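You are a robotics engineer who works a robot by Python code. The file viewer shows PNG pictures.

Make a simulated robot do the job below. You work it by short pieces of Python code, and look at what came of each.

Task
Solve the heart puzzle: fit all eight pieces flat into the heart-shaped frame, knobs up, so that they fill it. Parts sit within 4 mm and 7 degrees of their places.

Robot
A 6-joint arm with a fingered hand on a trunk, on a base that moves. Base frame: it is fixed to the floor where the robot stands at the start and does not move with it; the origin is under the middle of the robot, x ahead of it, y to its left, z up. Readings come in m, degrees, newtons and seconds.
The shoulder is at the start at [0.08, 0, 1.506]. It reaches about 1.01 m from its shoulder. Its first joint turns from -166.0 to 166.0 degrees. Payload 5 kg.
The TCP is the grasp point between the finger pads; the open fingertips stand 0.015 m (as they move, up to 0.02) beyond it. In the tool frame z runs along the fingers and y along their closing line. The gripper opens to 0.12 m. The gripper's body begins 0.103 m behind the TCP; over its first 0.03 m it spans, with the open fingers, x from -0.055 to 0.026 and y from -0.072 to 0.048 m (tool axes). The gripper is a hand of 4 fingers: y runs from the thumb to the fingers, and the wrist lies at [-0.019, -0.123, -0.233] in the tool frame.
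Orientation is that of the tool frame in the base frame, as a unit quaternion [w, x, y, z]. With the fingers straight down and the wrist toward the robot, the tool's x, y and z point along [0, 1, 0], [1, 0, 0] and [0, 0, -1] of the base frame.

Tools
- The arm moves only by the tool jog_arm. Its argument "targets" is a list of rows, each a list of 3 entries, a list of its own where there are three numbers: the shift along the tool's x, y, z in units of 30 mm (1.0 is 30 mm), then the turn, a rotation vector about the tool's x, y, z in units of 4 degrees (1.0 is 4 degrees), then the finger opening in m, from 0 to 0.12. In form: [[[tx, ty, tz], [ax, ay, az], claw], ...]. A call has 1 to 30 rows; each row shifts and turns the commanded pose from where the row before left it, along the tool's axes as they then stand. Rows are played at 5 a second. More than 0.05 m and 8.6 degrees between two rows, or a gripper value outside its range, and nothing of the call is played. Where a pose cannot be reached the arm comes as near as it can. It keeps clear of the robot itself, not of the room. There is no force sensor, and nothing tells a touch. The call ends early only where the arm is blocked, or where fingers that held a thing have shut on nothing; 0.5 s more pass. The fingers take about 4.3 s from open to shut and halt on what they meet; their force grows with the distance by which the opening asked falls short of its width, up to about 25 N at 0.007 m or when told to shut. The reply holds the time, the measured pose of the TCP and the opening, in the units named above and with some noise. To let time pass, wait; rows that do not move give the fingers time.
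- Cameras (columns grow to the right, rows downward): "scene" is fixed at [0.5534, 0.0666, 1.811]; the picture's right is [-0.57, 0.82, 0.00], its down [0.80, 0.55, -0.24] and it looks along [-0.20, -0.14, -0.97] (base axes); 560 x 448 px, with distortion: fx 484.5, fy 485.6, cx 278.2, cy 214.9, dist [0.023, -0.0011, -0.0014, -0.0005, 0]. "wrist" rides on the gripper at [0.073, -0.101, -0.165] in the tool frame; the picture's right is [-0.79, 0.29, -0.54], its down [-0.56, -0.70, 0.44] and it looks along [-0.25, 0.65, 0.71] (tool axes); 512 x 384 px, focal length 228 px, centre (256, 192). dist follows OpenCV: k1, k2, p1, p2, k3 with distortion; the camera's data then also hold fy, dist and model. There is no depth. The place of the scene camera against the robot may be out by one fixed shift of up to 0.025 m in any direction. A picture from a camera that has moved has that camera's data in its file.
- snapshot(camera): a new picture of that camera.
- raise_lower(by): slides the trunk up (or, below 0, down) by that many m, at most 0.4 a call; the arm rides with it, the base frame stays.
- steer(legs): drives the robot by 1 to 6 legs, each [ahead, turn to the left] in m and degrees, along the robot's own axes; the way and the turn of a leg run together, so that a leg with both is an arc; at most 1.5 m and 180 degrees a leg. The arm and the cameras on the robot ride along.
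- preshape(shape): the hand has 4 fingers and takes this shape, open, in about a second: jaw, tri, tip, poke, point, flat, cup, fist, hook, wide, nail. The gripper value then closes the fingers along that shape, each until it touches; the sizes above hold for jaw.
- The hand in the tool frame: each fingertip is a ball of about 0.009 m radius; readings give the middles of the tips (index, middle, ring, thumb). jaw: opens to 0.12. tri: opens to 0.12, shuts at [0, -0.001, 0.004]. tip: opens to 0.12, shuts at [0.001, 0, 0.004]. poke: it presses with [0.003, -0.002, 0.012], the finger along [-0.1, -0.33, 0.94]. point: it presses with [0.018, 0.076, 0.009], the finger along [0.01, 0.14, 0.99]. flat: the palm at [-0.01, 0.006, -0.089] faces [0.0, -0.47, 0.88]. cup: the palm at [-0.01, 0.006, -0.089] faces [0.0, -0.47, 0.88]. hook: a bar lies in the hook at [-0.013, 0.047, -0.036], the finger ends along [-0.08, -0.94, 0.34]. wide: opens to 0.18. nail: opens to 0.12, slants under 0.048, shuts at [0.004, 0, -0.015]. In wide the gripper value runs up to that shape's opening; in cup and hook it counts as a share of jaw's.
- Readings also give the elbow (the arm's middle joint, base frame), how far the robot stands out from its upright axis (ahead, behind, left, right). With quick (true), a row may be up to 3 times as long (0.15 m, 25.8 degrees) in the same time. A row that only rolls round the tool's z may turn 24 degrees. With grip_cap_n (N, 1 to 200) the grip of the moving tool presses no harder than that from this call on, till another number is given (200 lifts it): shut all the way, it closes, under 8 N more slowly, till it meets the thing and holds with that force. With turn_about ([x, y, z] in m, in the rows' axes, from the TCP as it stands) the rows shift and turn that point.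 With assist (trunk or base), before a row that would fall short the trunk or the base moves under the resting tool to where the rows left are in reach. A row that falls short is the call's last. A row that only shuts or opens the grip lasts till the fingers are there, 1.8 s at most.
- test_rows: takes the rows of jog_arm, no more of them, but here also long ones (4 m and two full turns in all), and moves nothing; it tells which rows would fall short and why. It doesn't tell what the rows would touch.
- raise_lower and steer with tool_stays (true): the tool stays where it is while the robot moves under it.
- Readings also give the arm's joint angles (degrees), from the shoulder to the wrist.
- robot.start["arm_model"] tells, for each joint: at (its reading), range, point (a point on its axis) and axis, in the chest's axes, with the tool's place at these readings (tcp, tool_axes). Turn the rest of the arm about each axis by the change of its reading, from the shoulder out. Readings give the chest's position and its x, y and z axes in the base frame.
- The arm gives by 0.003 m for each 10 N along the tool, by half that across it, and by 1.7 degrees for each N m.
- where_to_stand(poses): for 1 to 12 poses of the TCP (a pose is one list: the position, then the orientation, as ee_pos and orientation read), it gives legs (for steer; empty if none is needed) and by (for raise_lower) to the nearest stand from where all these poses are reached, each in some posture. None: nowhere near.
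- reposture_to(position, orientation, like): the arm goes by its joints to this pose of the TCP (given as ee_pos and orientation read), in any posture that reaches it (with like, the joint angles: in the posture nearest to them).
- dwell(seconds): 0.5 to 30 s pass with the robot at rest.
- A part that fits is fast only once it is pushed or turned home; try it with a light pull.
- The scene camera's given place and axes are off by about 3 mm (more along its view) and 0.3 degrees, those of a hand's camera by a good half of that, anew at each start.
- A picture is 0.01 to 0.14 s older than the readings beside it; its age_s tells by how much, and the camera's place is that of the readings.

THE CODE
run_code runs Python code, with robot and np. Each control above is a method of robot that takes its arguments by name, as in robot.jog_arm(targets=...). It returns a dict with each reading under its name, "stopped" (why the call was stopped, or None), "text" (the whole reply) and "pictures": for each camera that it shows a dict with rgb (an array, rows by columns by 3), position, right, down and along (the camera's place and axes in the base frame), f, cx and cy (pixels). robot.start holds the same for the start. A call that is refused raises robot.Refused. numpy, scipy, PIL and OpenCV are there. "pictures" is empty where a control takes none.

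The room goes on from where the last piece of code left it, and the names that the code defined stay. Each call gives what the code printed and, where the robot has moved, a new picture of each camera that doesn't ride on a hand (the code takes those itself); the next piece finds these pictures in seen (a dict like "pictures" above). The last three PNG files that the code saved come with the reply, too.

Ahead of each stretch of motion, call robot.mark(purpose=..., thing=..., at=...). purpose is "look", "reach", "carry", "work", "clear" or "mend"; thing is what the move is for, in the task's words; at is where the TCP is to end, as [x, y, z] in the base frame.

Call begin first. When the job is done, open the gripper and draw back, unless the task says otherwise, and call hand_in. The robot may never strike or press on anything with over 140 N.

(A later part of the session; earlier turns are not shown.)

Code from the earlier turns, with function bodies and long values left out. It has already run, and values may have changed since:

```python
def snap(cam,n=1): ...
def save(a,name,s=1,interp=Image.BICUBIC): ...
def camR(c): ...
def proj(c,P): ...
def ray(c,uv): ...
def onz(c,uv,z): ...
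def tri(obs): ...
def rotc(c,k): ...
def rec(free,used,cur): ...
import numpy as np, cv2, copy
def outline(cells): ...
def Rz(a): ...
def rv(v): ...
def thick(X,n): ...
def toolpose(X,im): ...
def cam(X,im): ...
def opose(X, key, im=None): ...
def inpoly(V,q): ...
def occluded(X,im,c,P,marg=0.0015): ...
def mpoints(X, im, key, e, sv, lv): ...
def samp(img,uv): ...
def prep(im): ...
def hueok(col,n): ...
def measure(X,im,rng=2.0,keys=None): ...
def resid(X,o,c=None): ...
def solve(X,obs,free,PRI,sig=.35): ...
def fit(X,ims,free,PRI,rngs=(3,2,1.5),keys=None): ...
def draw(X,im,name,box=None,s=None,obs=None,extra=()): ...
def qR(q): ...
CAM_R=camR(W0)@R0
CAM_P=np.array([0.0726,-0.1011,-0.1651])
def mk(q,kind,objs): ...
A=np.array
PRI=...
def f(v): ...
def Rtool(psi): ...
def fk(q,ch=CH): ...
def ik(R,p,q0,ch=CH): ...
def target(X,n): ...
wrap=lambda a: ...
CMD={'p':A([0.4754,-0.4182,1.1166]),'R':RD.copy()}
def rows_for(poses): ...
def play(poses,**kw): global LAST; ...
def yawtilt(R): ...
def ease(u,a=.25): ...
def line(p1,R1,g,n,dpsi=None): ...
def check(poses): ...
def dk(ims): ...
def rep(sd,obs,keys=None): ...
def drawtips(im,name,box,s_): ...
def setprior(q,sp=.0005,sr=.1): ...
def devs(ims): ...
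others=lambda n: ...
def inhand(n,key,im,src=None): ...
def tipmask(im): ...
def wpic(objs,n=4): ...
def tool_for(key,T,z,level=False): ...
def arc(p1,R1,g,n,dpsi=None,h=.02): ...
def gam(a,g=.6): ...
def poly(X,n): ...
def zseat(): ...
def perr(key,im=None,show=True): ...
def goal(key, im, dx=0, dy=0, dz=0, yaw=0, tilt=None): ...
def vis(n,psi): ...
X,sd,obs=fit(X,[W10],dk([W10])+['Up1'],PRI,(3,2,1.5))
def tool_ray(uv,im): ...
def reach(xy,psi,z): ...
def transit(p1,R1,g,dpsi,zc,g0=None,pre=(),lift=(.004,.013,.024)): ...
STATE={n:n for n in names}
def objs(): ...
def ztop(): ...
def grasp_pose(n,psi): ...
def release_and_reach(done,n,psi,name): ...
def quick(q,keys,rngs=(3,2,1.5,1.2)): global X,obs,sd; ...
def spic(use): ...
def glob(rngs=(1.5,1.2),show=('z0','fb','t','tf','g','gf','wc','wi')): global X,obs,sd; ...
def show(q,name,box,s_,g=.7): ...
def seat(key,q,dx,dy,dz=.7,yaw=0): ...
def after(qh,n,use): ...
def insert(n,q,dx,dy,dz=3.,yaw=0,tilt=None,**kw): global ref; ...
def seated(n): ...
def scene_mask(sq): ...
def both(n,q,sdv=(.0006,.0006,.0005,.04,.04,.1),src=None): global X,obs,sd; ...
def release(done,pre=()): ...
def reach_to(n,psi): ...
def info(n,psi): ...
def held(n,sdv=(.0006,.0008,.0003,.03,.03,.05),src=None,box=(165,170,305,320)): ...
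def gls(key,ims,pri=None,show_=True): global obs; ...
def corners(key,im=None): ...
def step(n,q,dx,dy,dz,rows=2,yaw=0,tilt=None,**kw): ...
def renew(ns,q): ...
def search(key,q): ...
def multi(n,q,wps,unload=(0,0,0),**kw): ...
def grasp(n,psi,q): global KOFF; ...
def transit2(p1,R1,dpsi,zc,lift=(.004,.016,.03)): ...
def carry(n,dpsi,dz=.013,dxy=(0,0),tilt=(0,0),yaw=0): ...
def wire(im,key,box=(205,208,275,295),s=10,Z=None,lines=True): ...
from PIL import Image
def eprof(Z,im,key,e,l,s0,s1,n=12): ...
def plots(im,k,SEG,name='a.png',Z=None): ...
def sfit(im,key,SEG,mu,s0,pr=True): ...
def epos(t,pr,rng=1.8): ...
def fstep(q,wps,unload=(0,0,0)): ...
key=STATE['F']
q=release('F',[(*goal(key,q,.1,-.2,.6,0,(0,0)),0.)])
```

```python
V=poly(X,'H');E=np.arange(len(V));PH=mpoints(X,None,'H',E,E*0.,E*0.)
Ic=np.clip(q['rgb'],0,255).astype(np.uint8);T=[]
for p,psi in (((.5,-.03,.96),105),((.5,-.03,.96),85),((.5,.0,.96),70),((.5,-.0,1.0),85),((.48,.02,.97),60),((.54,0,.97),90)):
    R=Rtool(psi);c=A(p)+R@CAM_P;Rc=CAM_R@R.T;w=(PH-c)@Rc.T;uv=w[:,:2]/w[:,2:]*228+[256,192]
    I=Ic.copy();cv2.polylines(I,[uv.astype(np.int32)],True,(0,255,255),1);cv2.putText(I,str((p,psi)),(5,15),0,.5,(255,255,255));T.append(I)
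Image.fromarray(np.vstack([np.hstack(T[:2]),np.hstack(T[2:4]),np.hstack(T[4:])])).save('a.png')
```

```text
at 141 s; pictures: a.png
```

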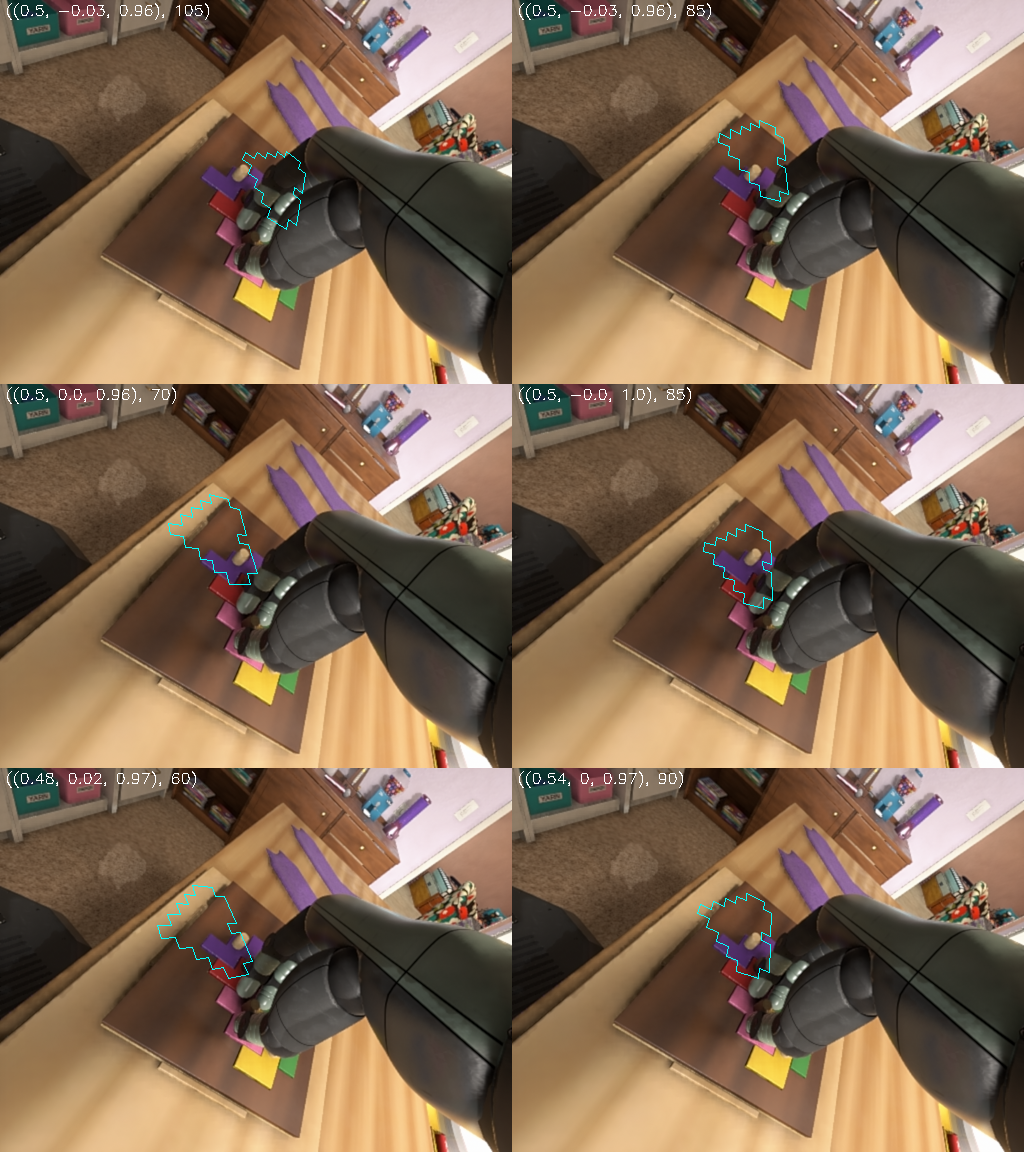

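```python
pe=A([.52,-.01,.98]);robot.mark(purpose='clear',thing='heart puzzle',at=[float(x) for x in pe])
p0=CMD['p'].copy();a0,t0=yawtilt(CMD['R']);P=[(p0+[0,0,h],CMD['R'],.012) for h in (.004,.013,.028)];n=8
for i in range(1,n+1):
    w=float(ease(i/n));u=1-(1-i/n)**1.7;P.append((np.r_[(p0+(pe-p0)*w)[:2],p0[2]+.028+(pe[2]-p0[2]-.028)*u],Rtool(a0+(70-a0)*w)@rv(t0*(1-w)),.06))
t=robot.test_rows(targets=rows_for(P))['text'];assert t.startswith('every row'),t
play(P)
qf=wpic(objs(),8);sq=mk(snap('scene',8),'scene',objs());sq['use']=None;sq['w']=.5;sq['mask']=scene_mask(sq)
ks=renew('UVYNWLPF',qf);sq['objs']=list(qf['objs'])
quick(qf,[])
X,sd,obs=fit(X,[qf,sq],dk([qf])+ks,PRI,(2,1.5,1.2));rep(sd,obs,ks)
for k in ks:perr(k)
draw(X,sq,'b.png',(285,305,405,405),9,obs)
Image.fromarray(cv2.resize(np.clip(gam(qf['rgb'],.8)[80:230,130:290],0,255).astype(np.uint8),None,fx=7,fy=7,interpolation=cv2.INTER_CUBIC)).save('a.png')
Image.fromarray(cv2.resize(np.clip(sq['rgb'][280:425,272:425],0,255).astype(np.uint8),None,fx=7,fy=7,interpolation=cv2.INTER_CUBIC)).save('c.png')
```

```text
t 143.3 stopped None pos [0.5194, -0.0106, 0.9797] err mm [-0.6 -0.6 -0.3] deg [ 0.05 -0.36 -0.04] gap 0.0586 
 tips [[0.0112, 0.0392, 0.0046], [-0.011, 0.0389, 0.0038], [-0.0332, -0.0087, -0.0664], [-0.0002, -0.0399, 0.0032]] q [17.8, 10.0, 0.0, 103.8, 39.1, -107.3, -73.6]
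d_w76 [-0.0002 -0.0006 -0.0007  0.0003 -0.0008 -0.0021] [0.0003 0.0003 0.0004 0.001  0.0012 0.0011]
w76:U41p:58:0.38 w76:N44p:57:0.39 w76:P47p:40:0.32 w76:F48p:57:0.46 w76:Y43p:42:0.37 w76:L46p:53:0.29 w76:V42p:30:0.36 w76:W45p:56:0.45 w76:H:24:0.71 w76:O:115:0.17
w76 fit-cmd [-0.49 -0.96  0.43] [ 0.04 -0.37 -0.05]
U41p [0.5482 0.1435 5.0102] [0.0002 0.0002 0.0094]
V42p [0.5614 0.1677 1.8719] [0.0003 0.0003 0.0094]
Y43p [0.5247 0.2192 5.0051] [0.0003 0.0002 0.0084]
N44p [0.4737 0.1832 3.4362] [0.0003 0.0002 0.0081]
W45p [0.4477 0.1964 3.4352] [0.0002 0.0003 0.0088]
L46p [0.4997 0.2319 5.0085] [0.0003 0.0003 0.0088]
P47p [0.5123 0.258  6.5739] [0.0003 0.0003 0.0114]
F48p [0.5041 0.1501 5.0211] [0.0002 0.0002 0.0092]
w76:U41p:59:0.35 w76:N44p:55:0.41 w76:P47p:41:0.29 w76:F48p:53:0.33 w76:Y43p:41:0.31 w76:L46p:53:0.30 w76:V42p:30:0.31 w76:W45p:52:0.39 w76:H:29:0.64 w76:O:115:0.15 s77:U41p:77:0.31 s77:N44p:49:0.41 s77:P47p:70:0.28 s77:F48p:72:0.32 s77:Y43p:77:0.33 s77:L46p:67:0.27 s77:V42p:64:0.29 s77:W45p:62:0.28 s77:H:99:0.35 s77:O:261:0.29
U41p offset mm (heart x,y,up) [ 0.18 -0.33  0.  ] tilt x,y / yaw deg [0.   0.   0.02]
V42p offset mm (heart x,y,up) [-0.46 -0.08  0.  ] tilt x,y / yaw deg [0.   0.   0.21]
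Y43p offset mm (heart x,y,up) [-0.47 -0.03  0.  ] tilt x,y / yaw deg [ 0.    0.   -0.27]
N44p offset mm (heart x,y,up) [ 0.1  -0.63  0.  ] tilt x,y / yaw deg [ 0.    0.   -0.16]
W45p offset mm (heart x,y,up) [0.34 0.35 0.  ] tilt x,y / yaw deg [ 0.    0.   -0.22]
L46p offset mm (heart x,y,up) [-1.    0.19  0.  ] tilt x,y / yaw deg [ 0.    0.   -0.07]
P47p offset mm (heart x,y,up) [0.31 0.5  0.  ] tilt x,y / yaw deg [ 0.    0.   -0.38]
F48p offset mm (heart x,y,up) [-0.56 -0.04  0.  ] tilt x,y / yaw deg [0.   0.   0.65]
at 143 s; pictures: scene, b.png, a.png, c.png
```

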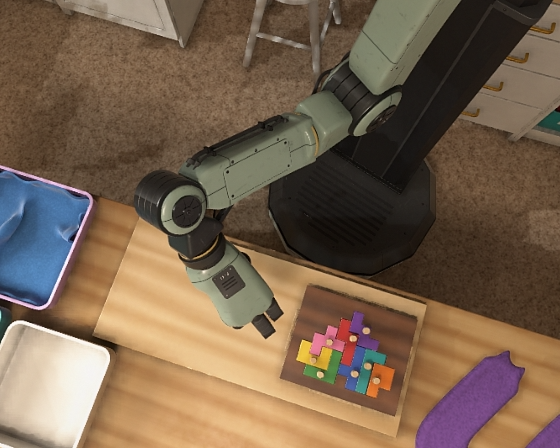

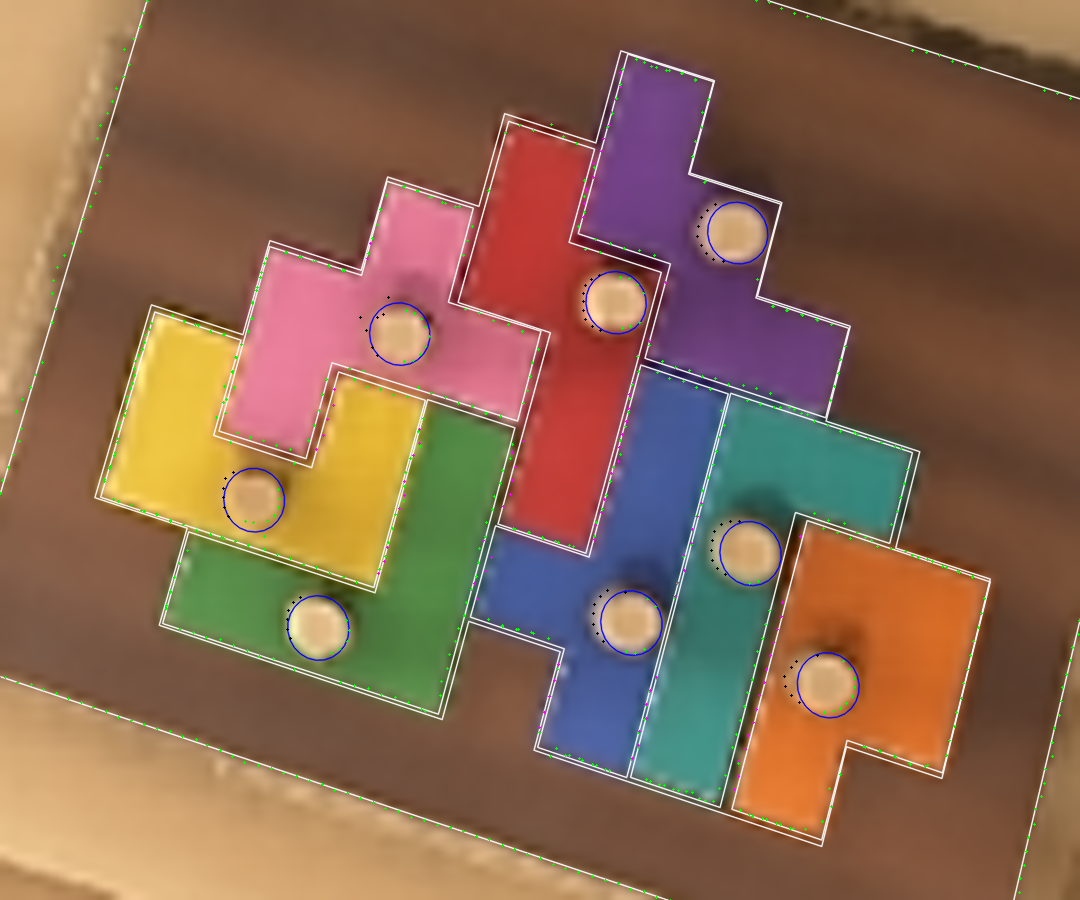

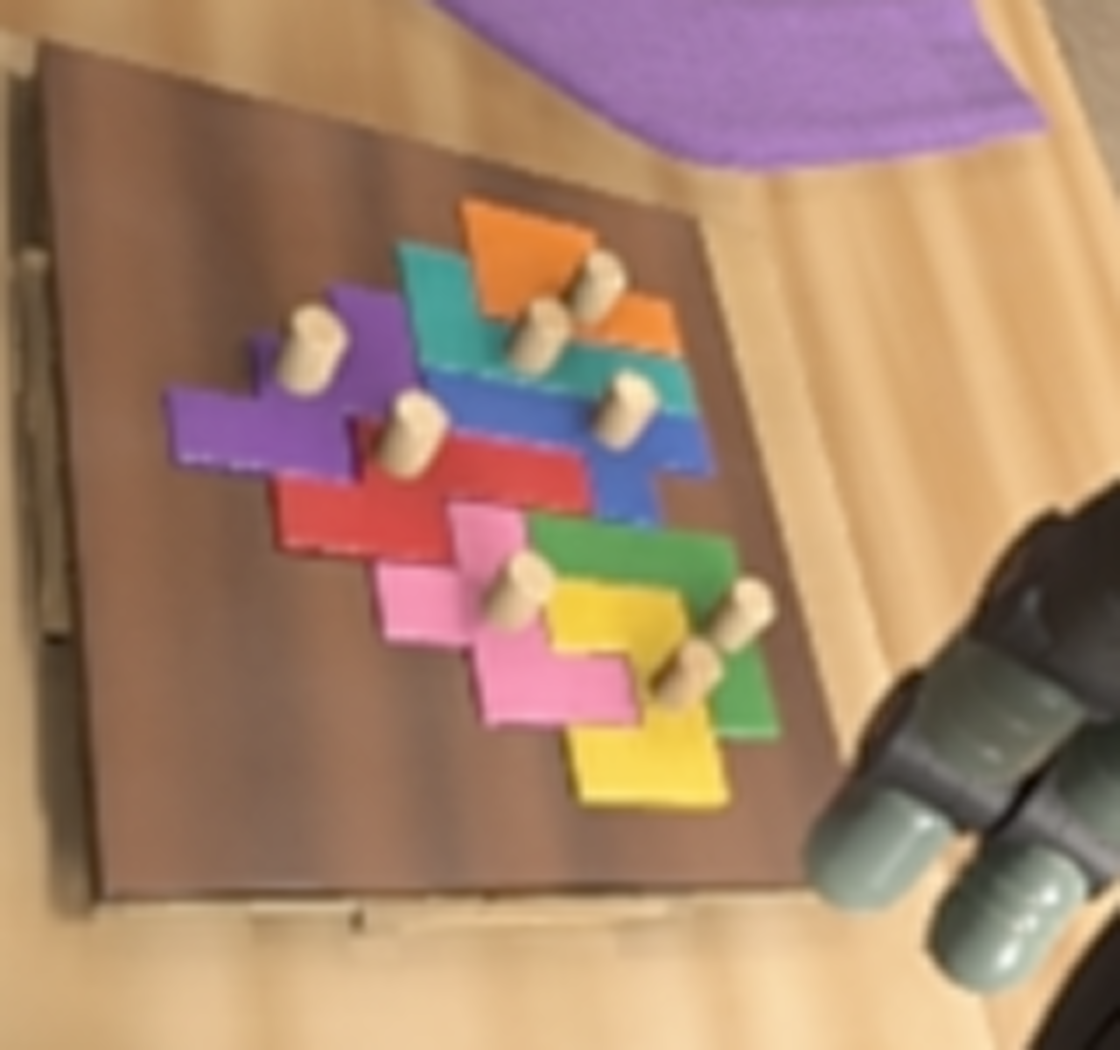

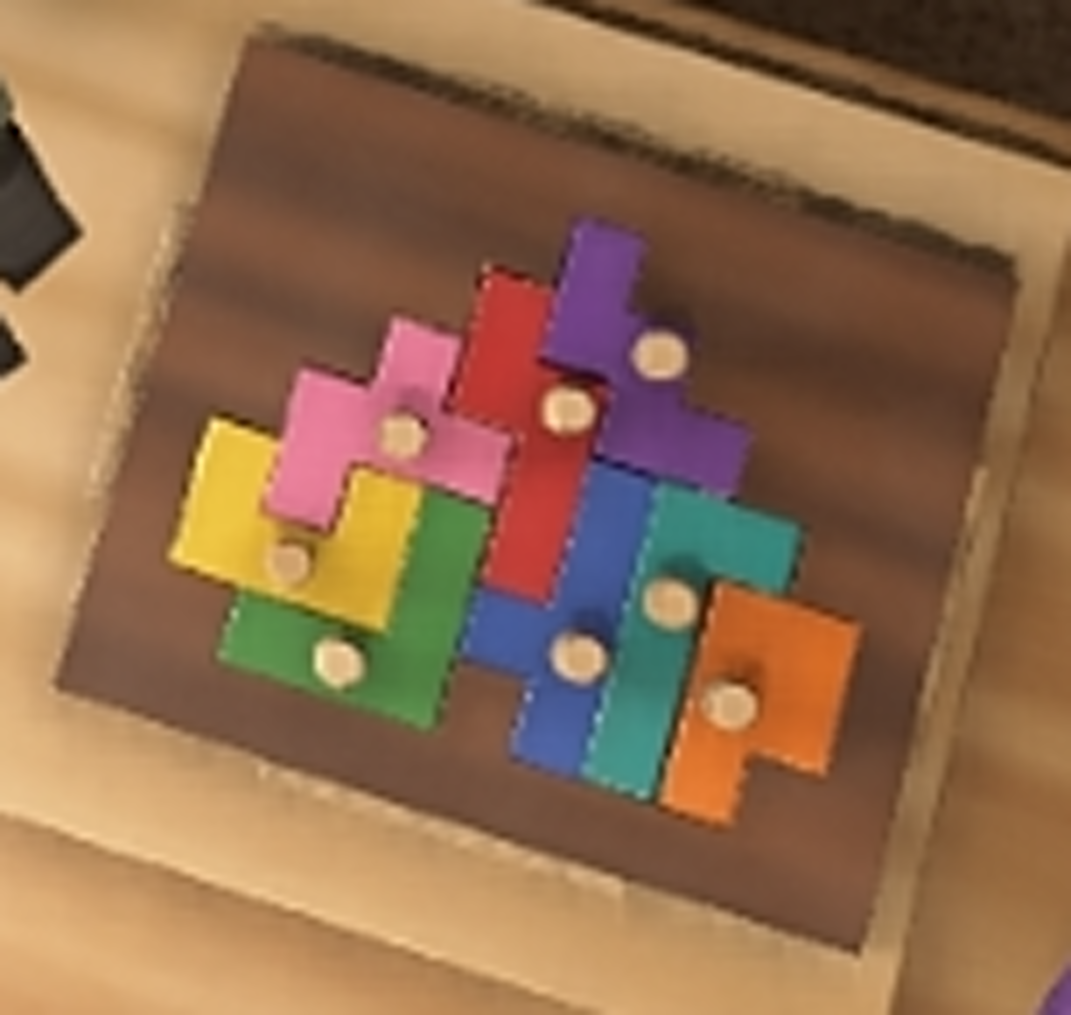

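```python
s0=robot.start['pictures']['scene']['rgb'].astype(np.float32);s1=sq['rgb']
d=np.clip(np.abs(s0-s1*s0.mean()/s1.mean())*3,0,255)
Image.fromarray(np.hstack([s0,s1,d]).astype(np.uint8)).save('a.png')
```

```text
at 143 s; pictures: a.png
```

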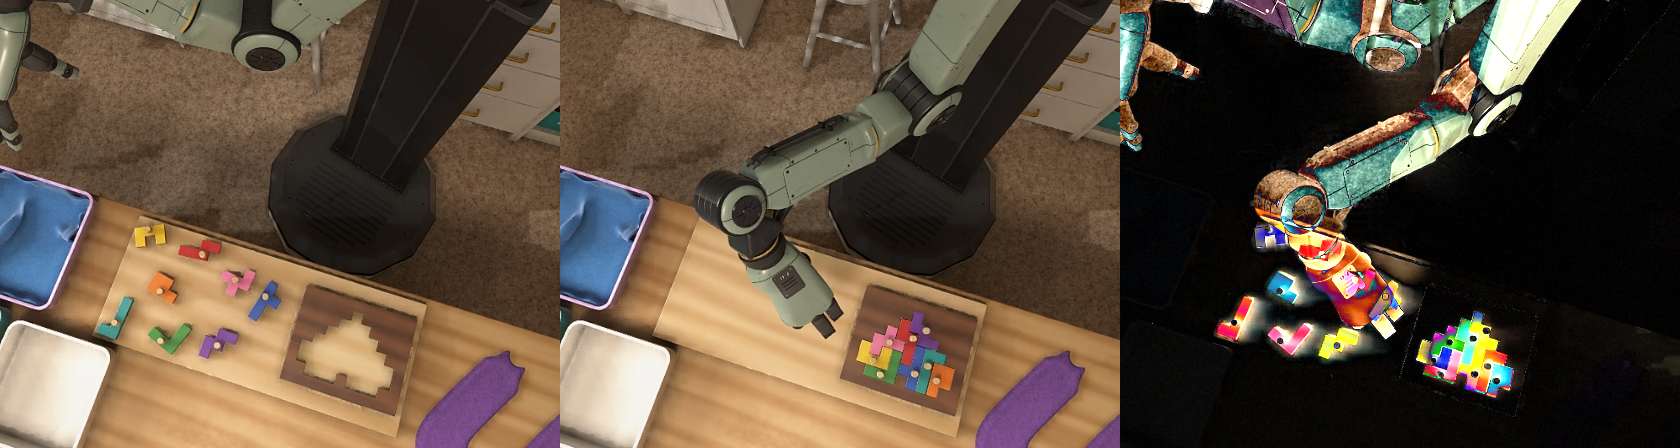

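Request:
hand_in()

```text
Handed in.
```

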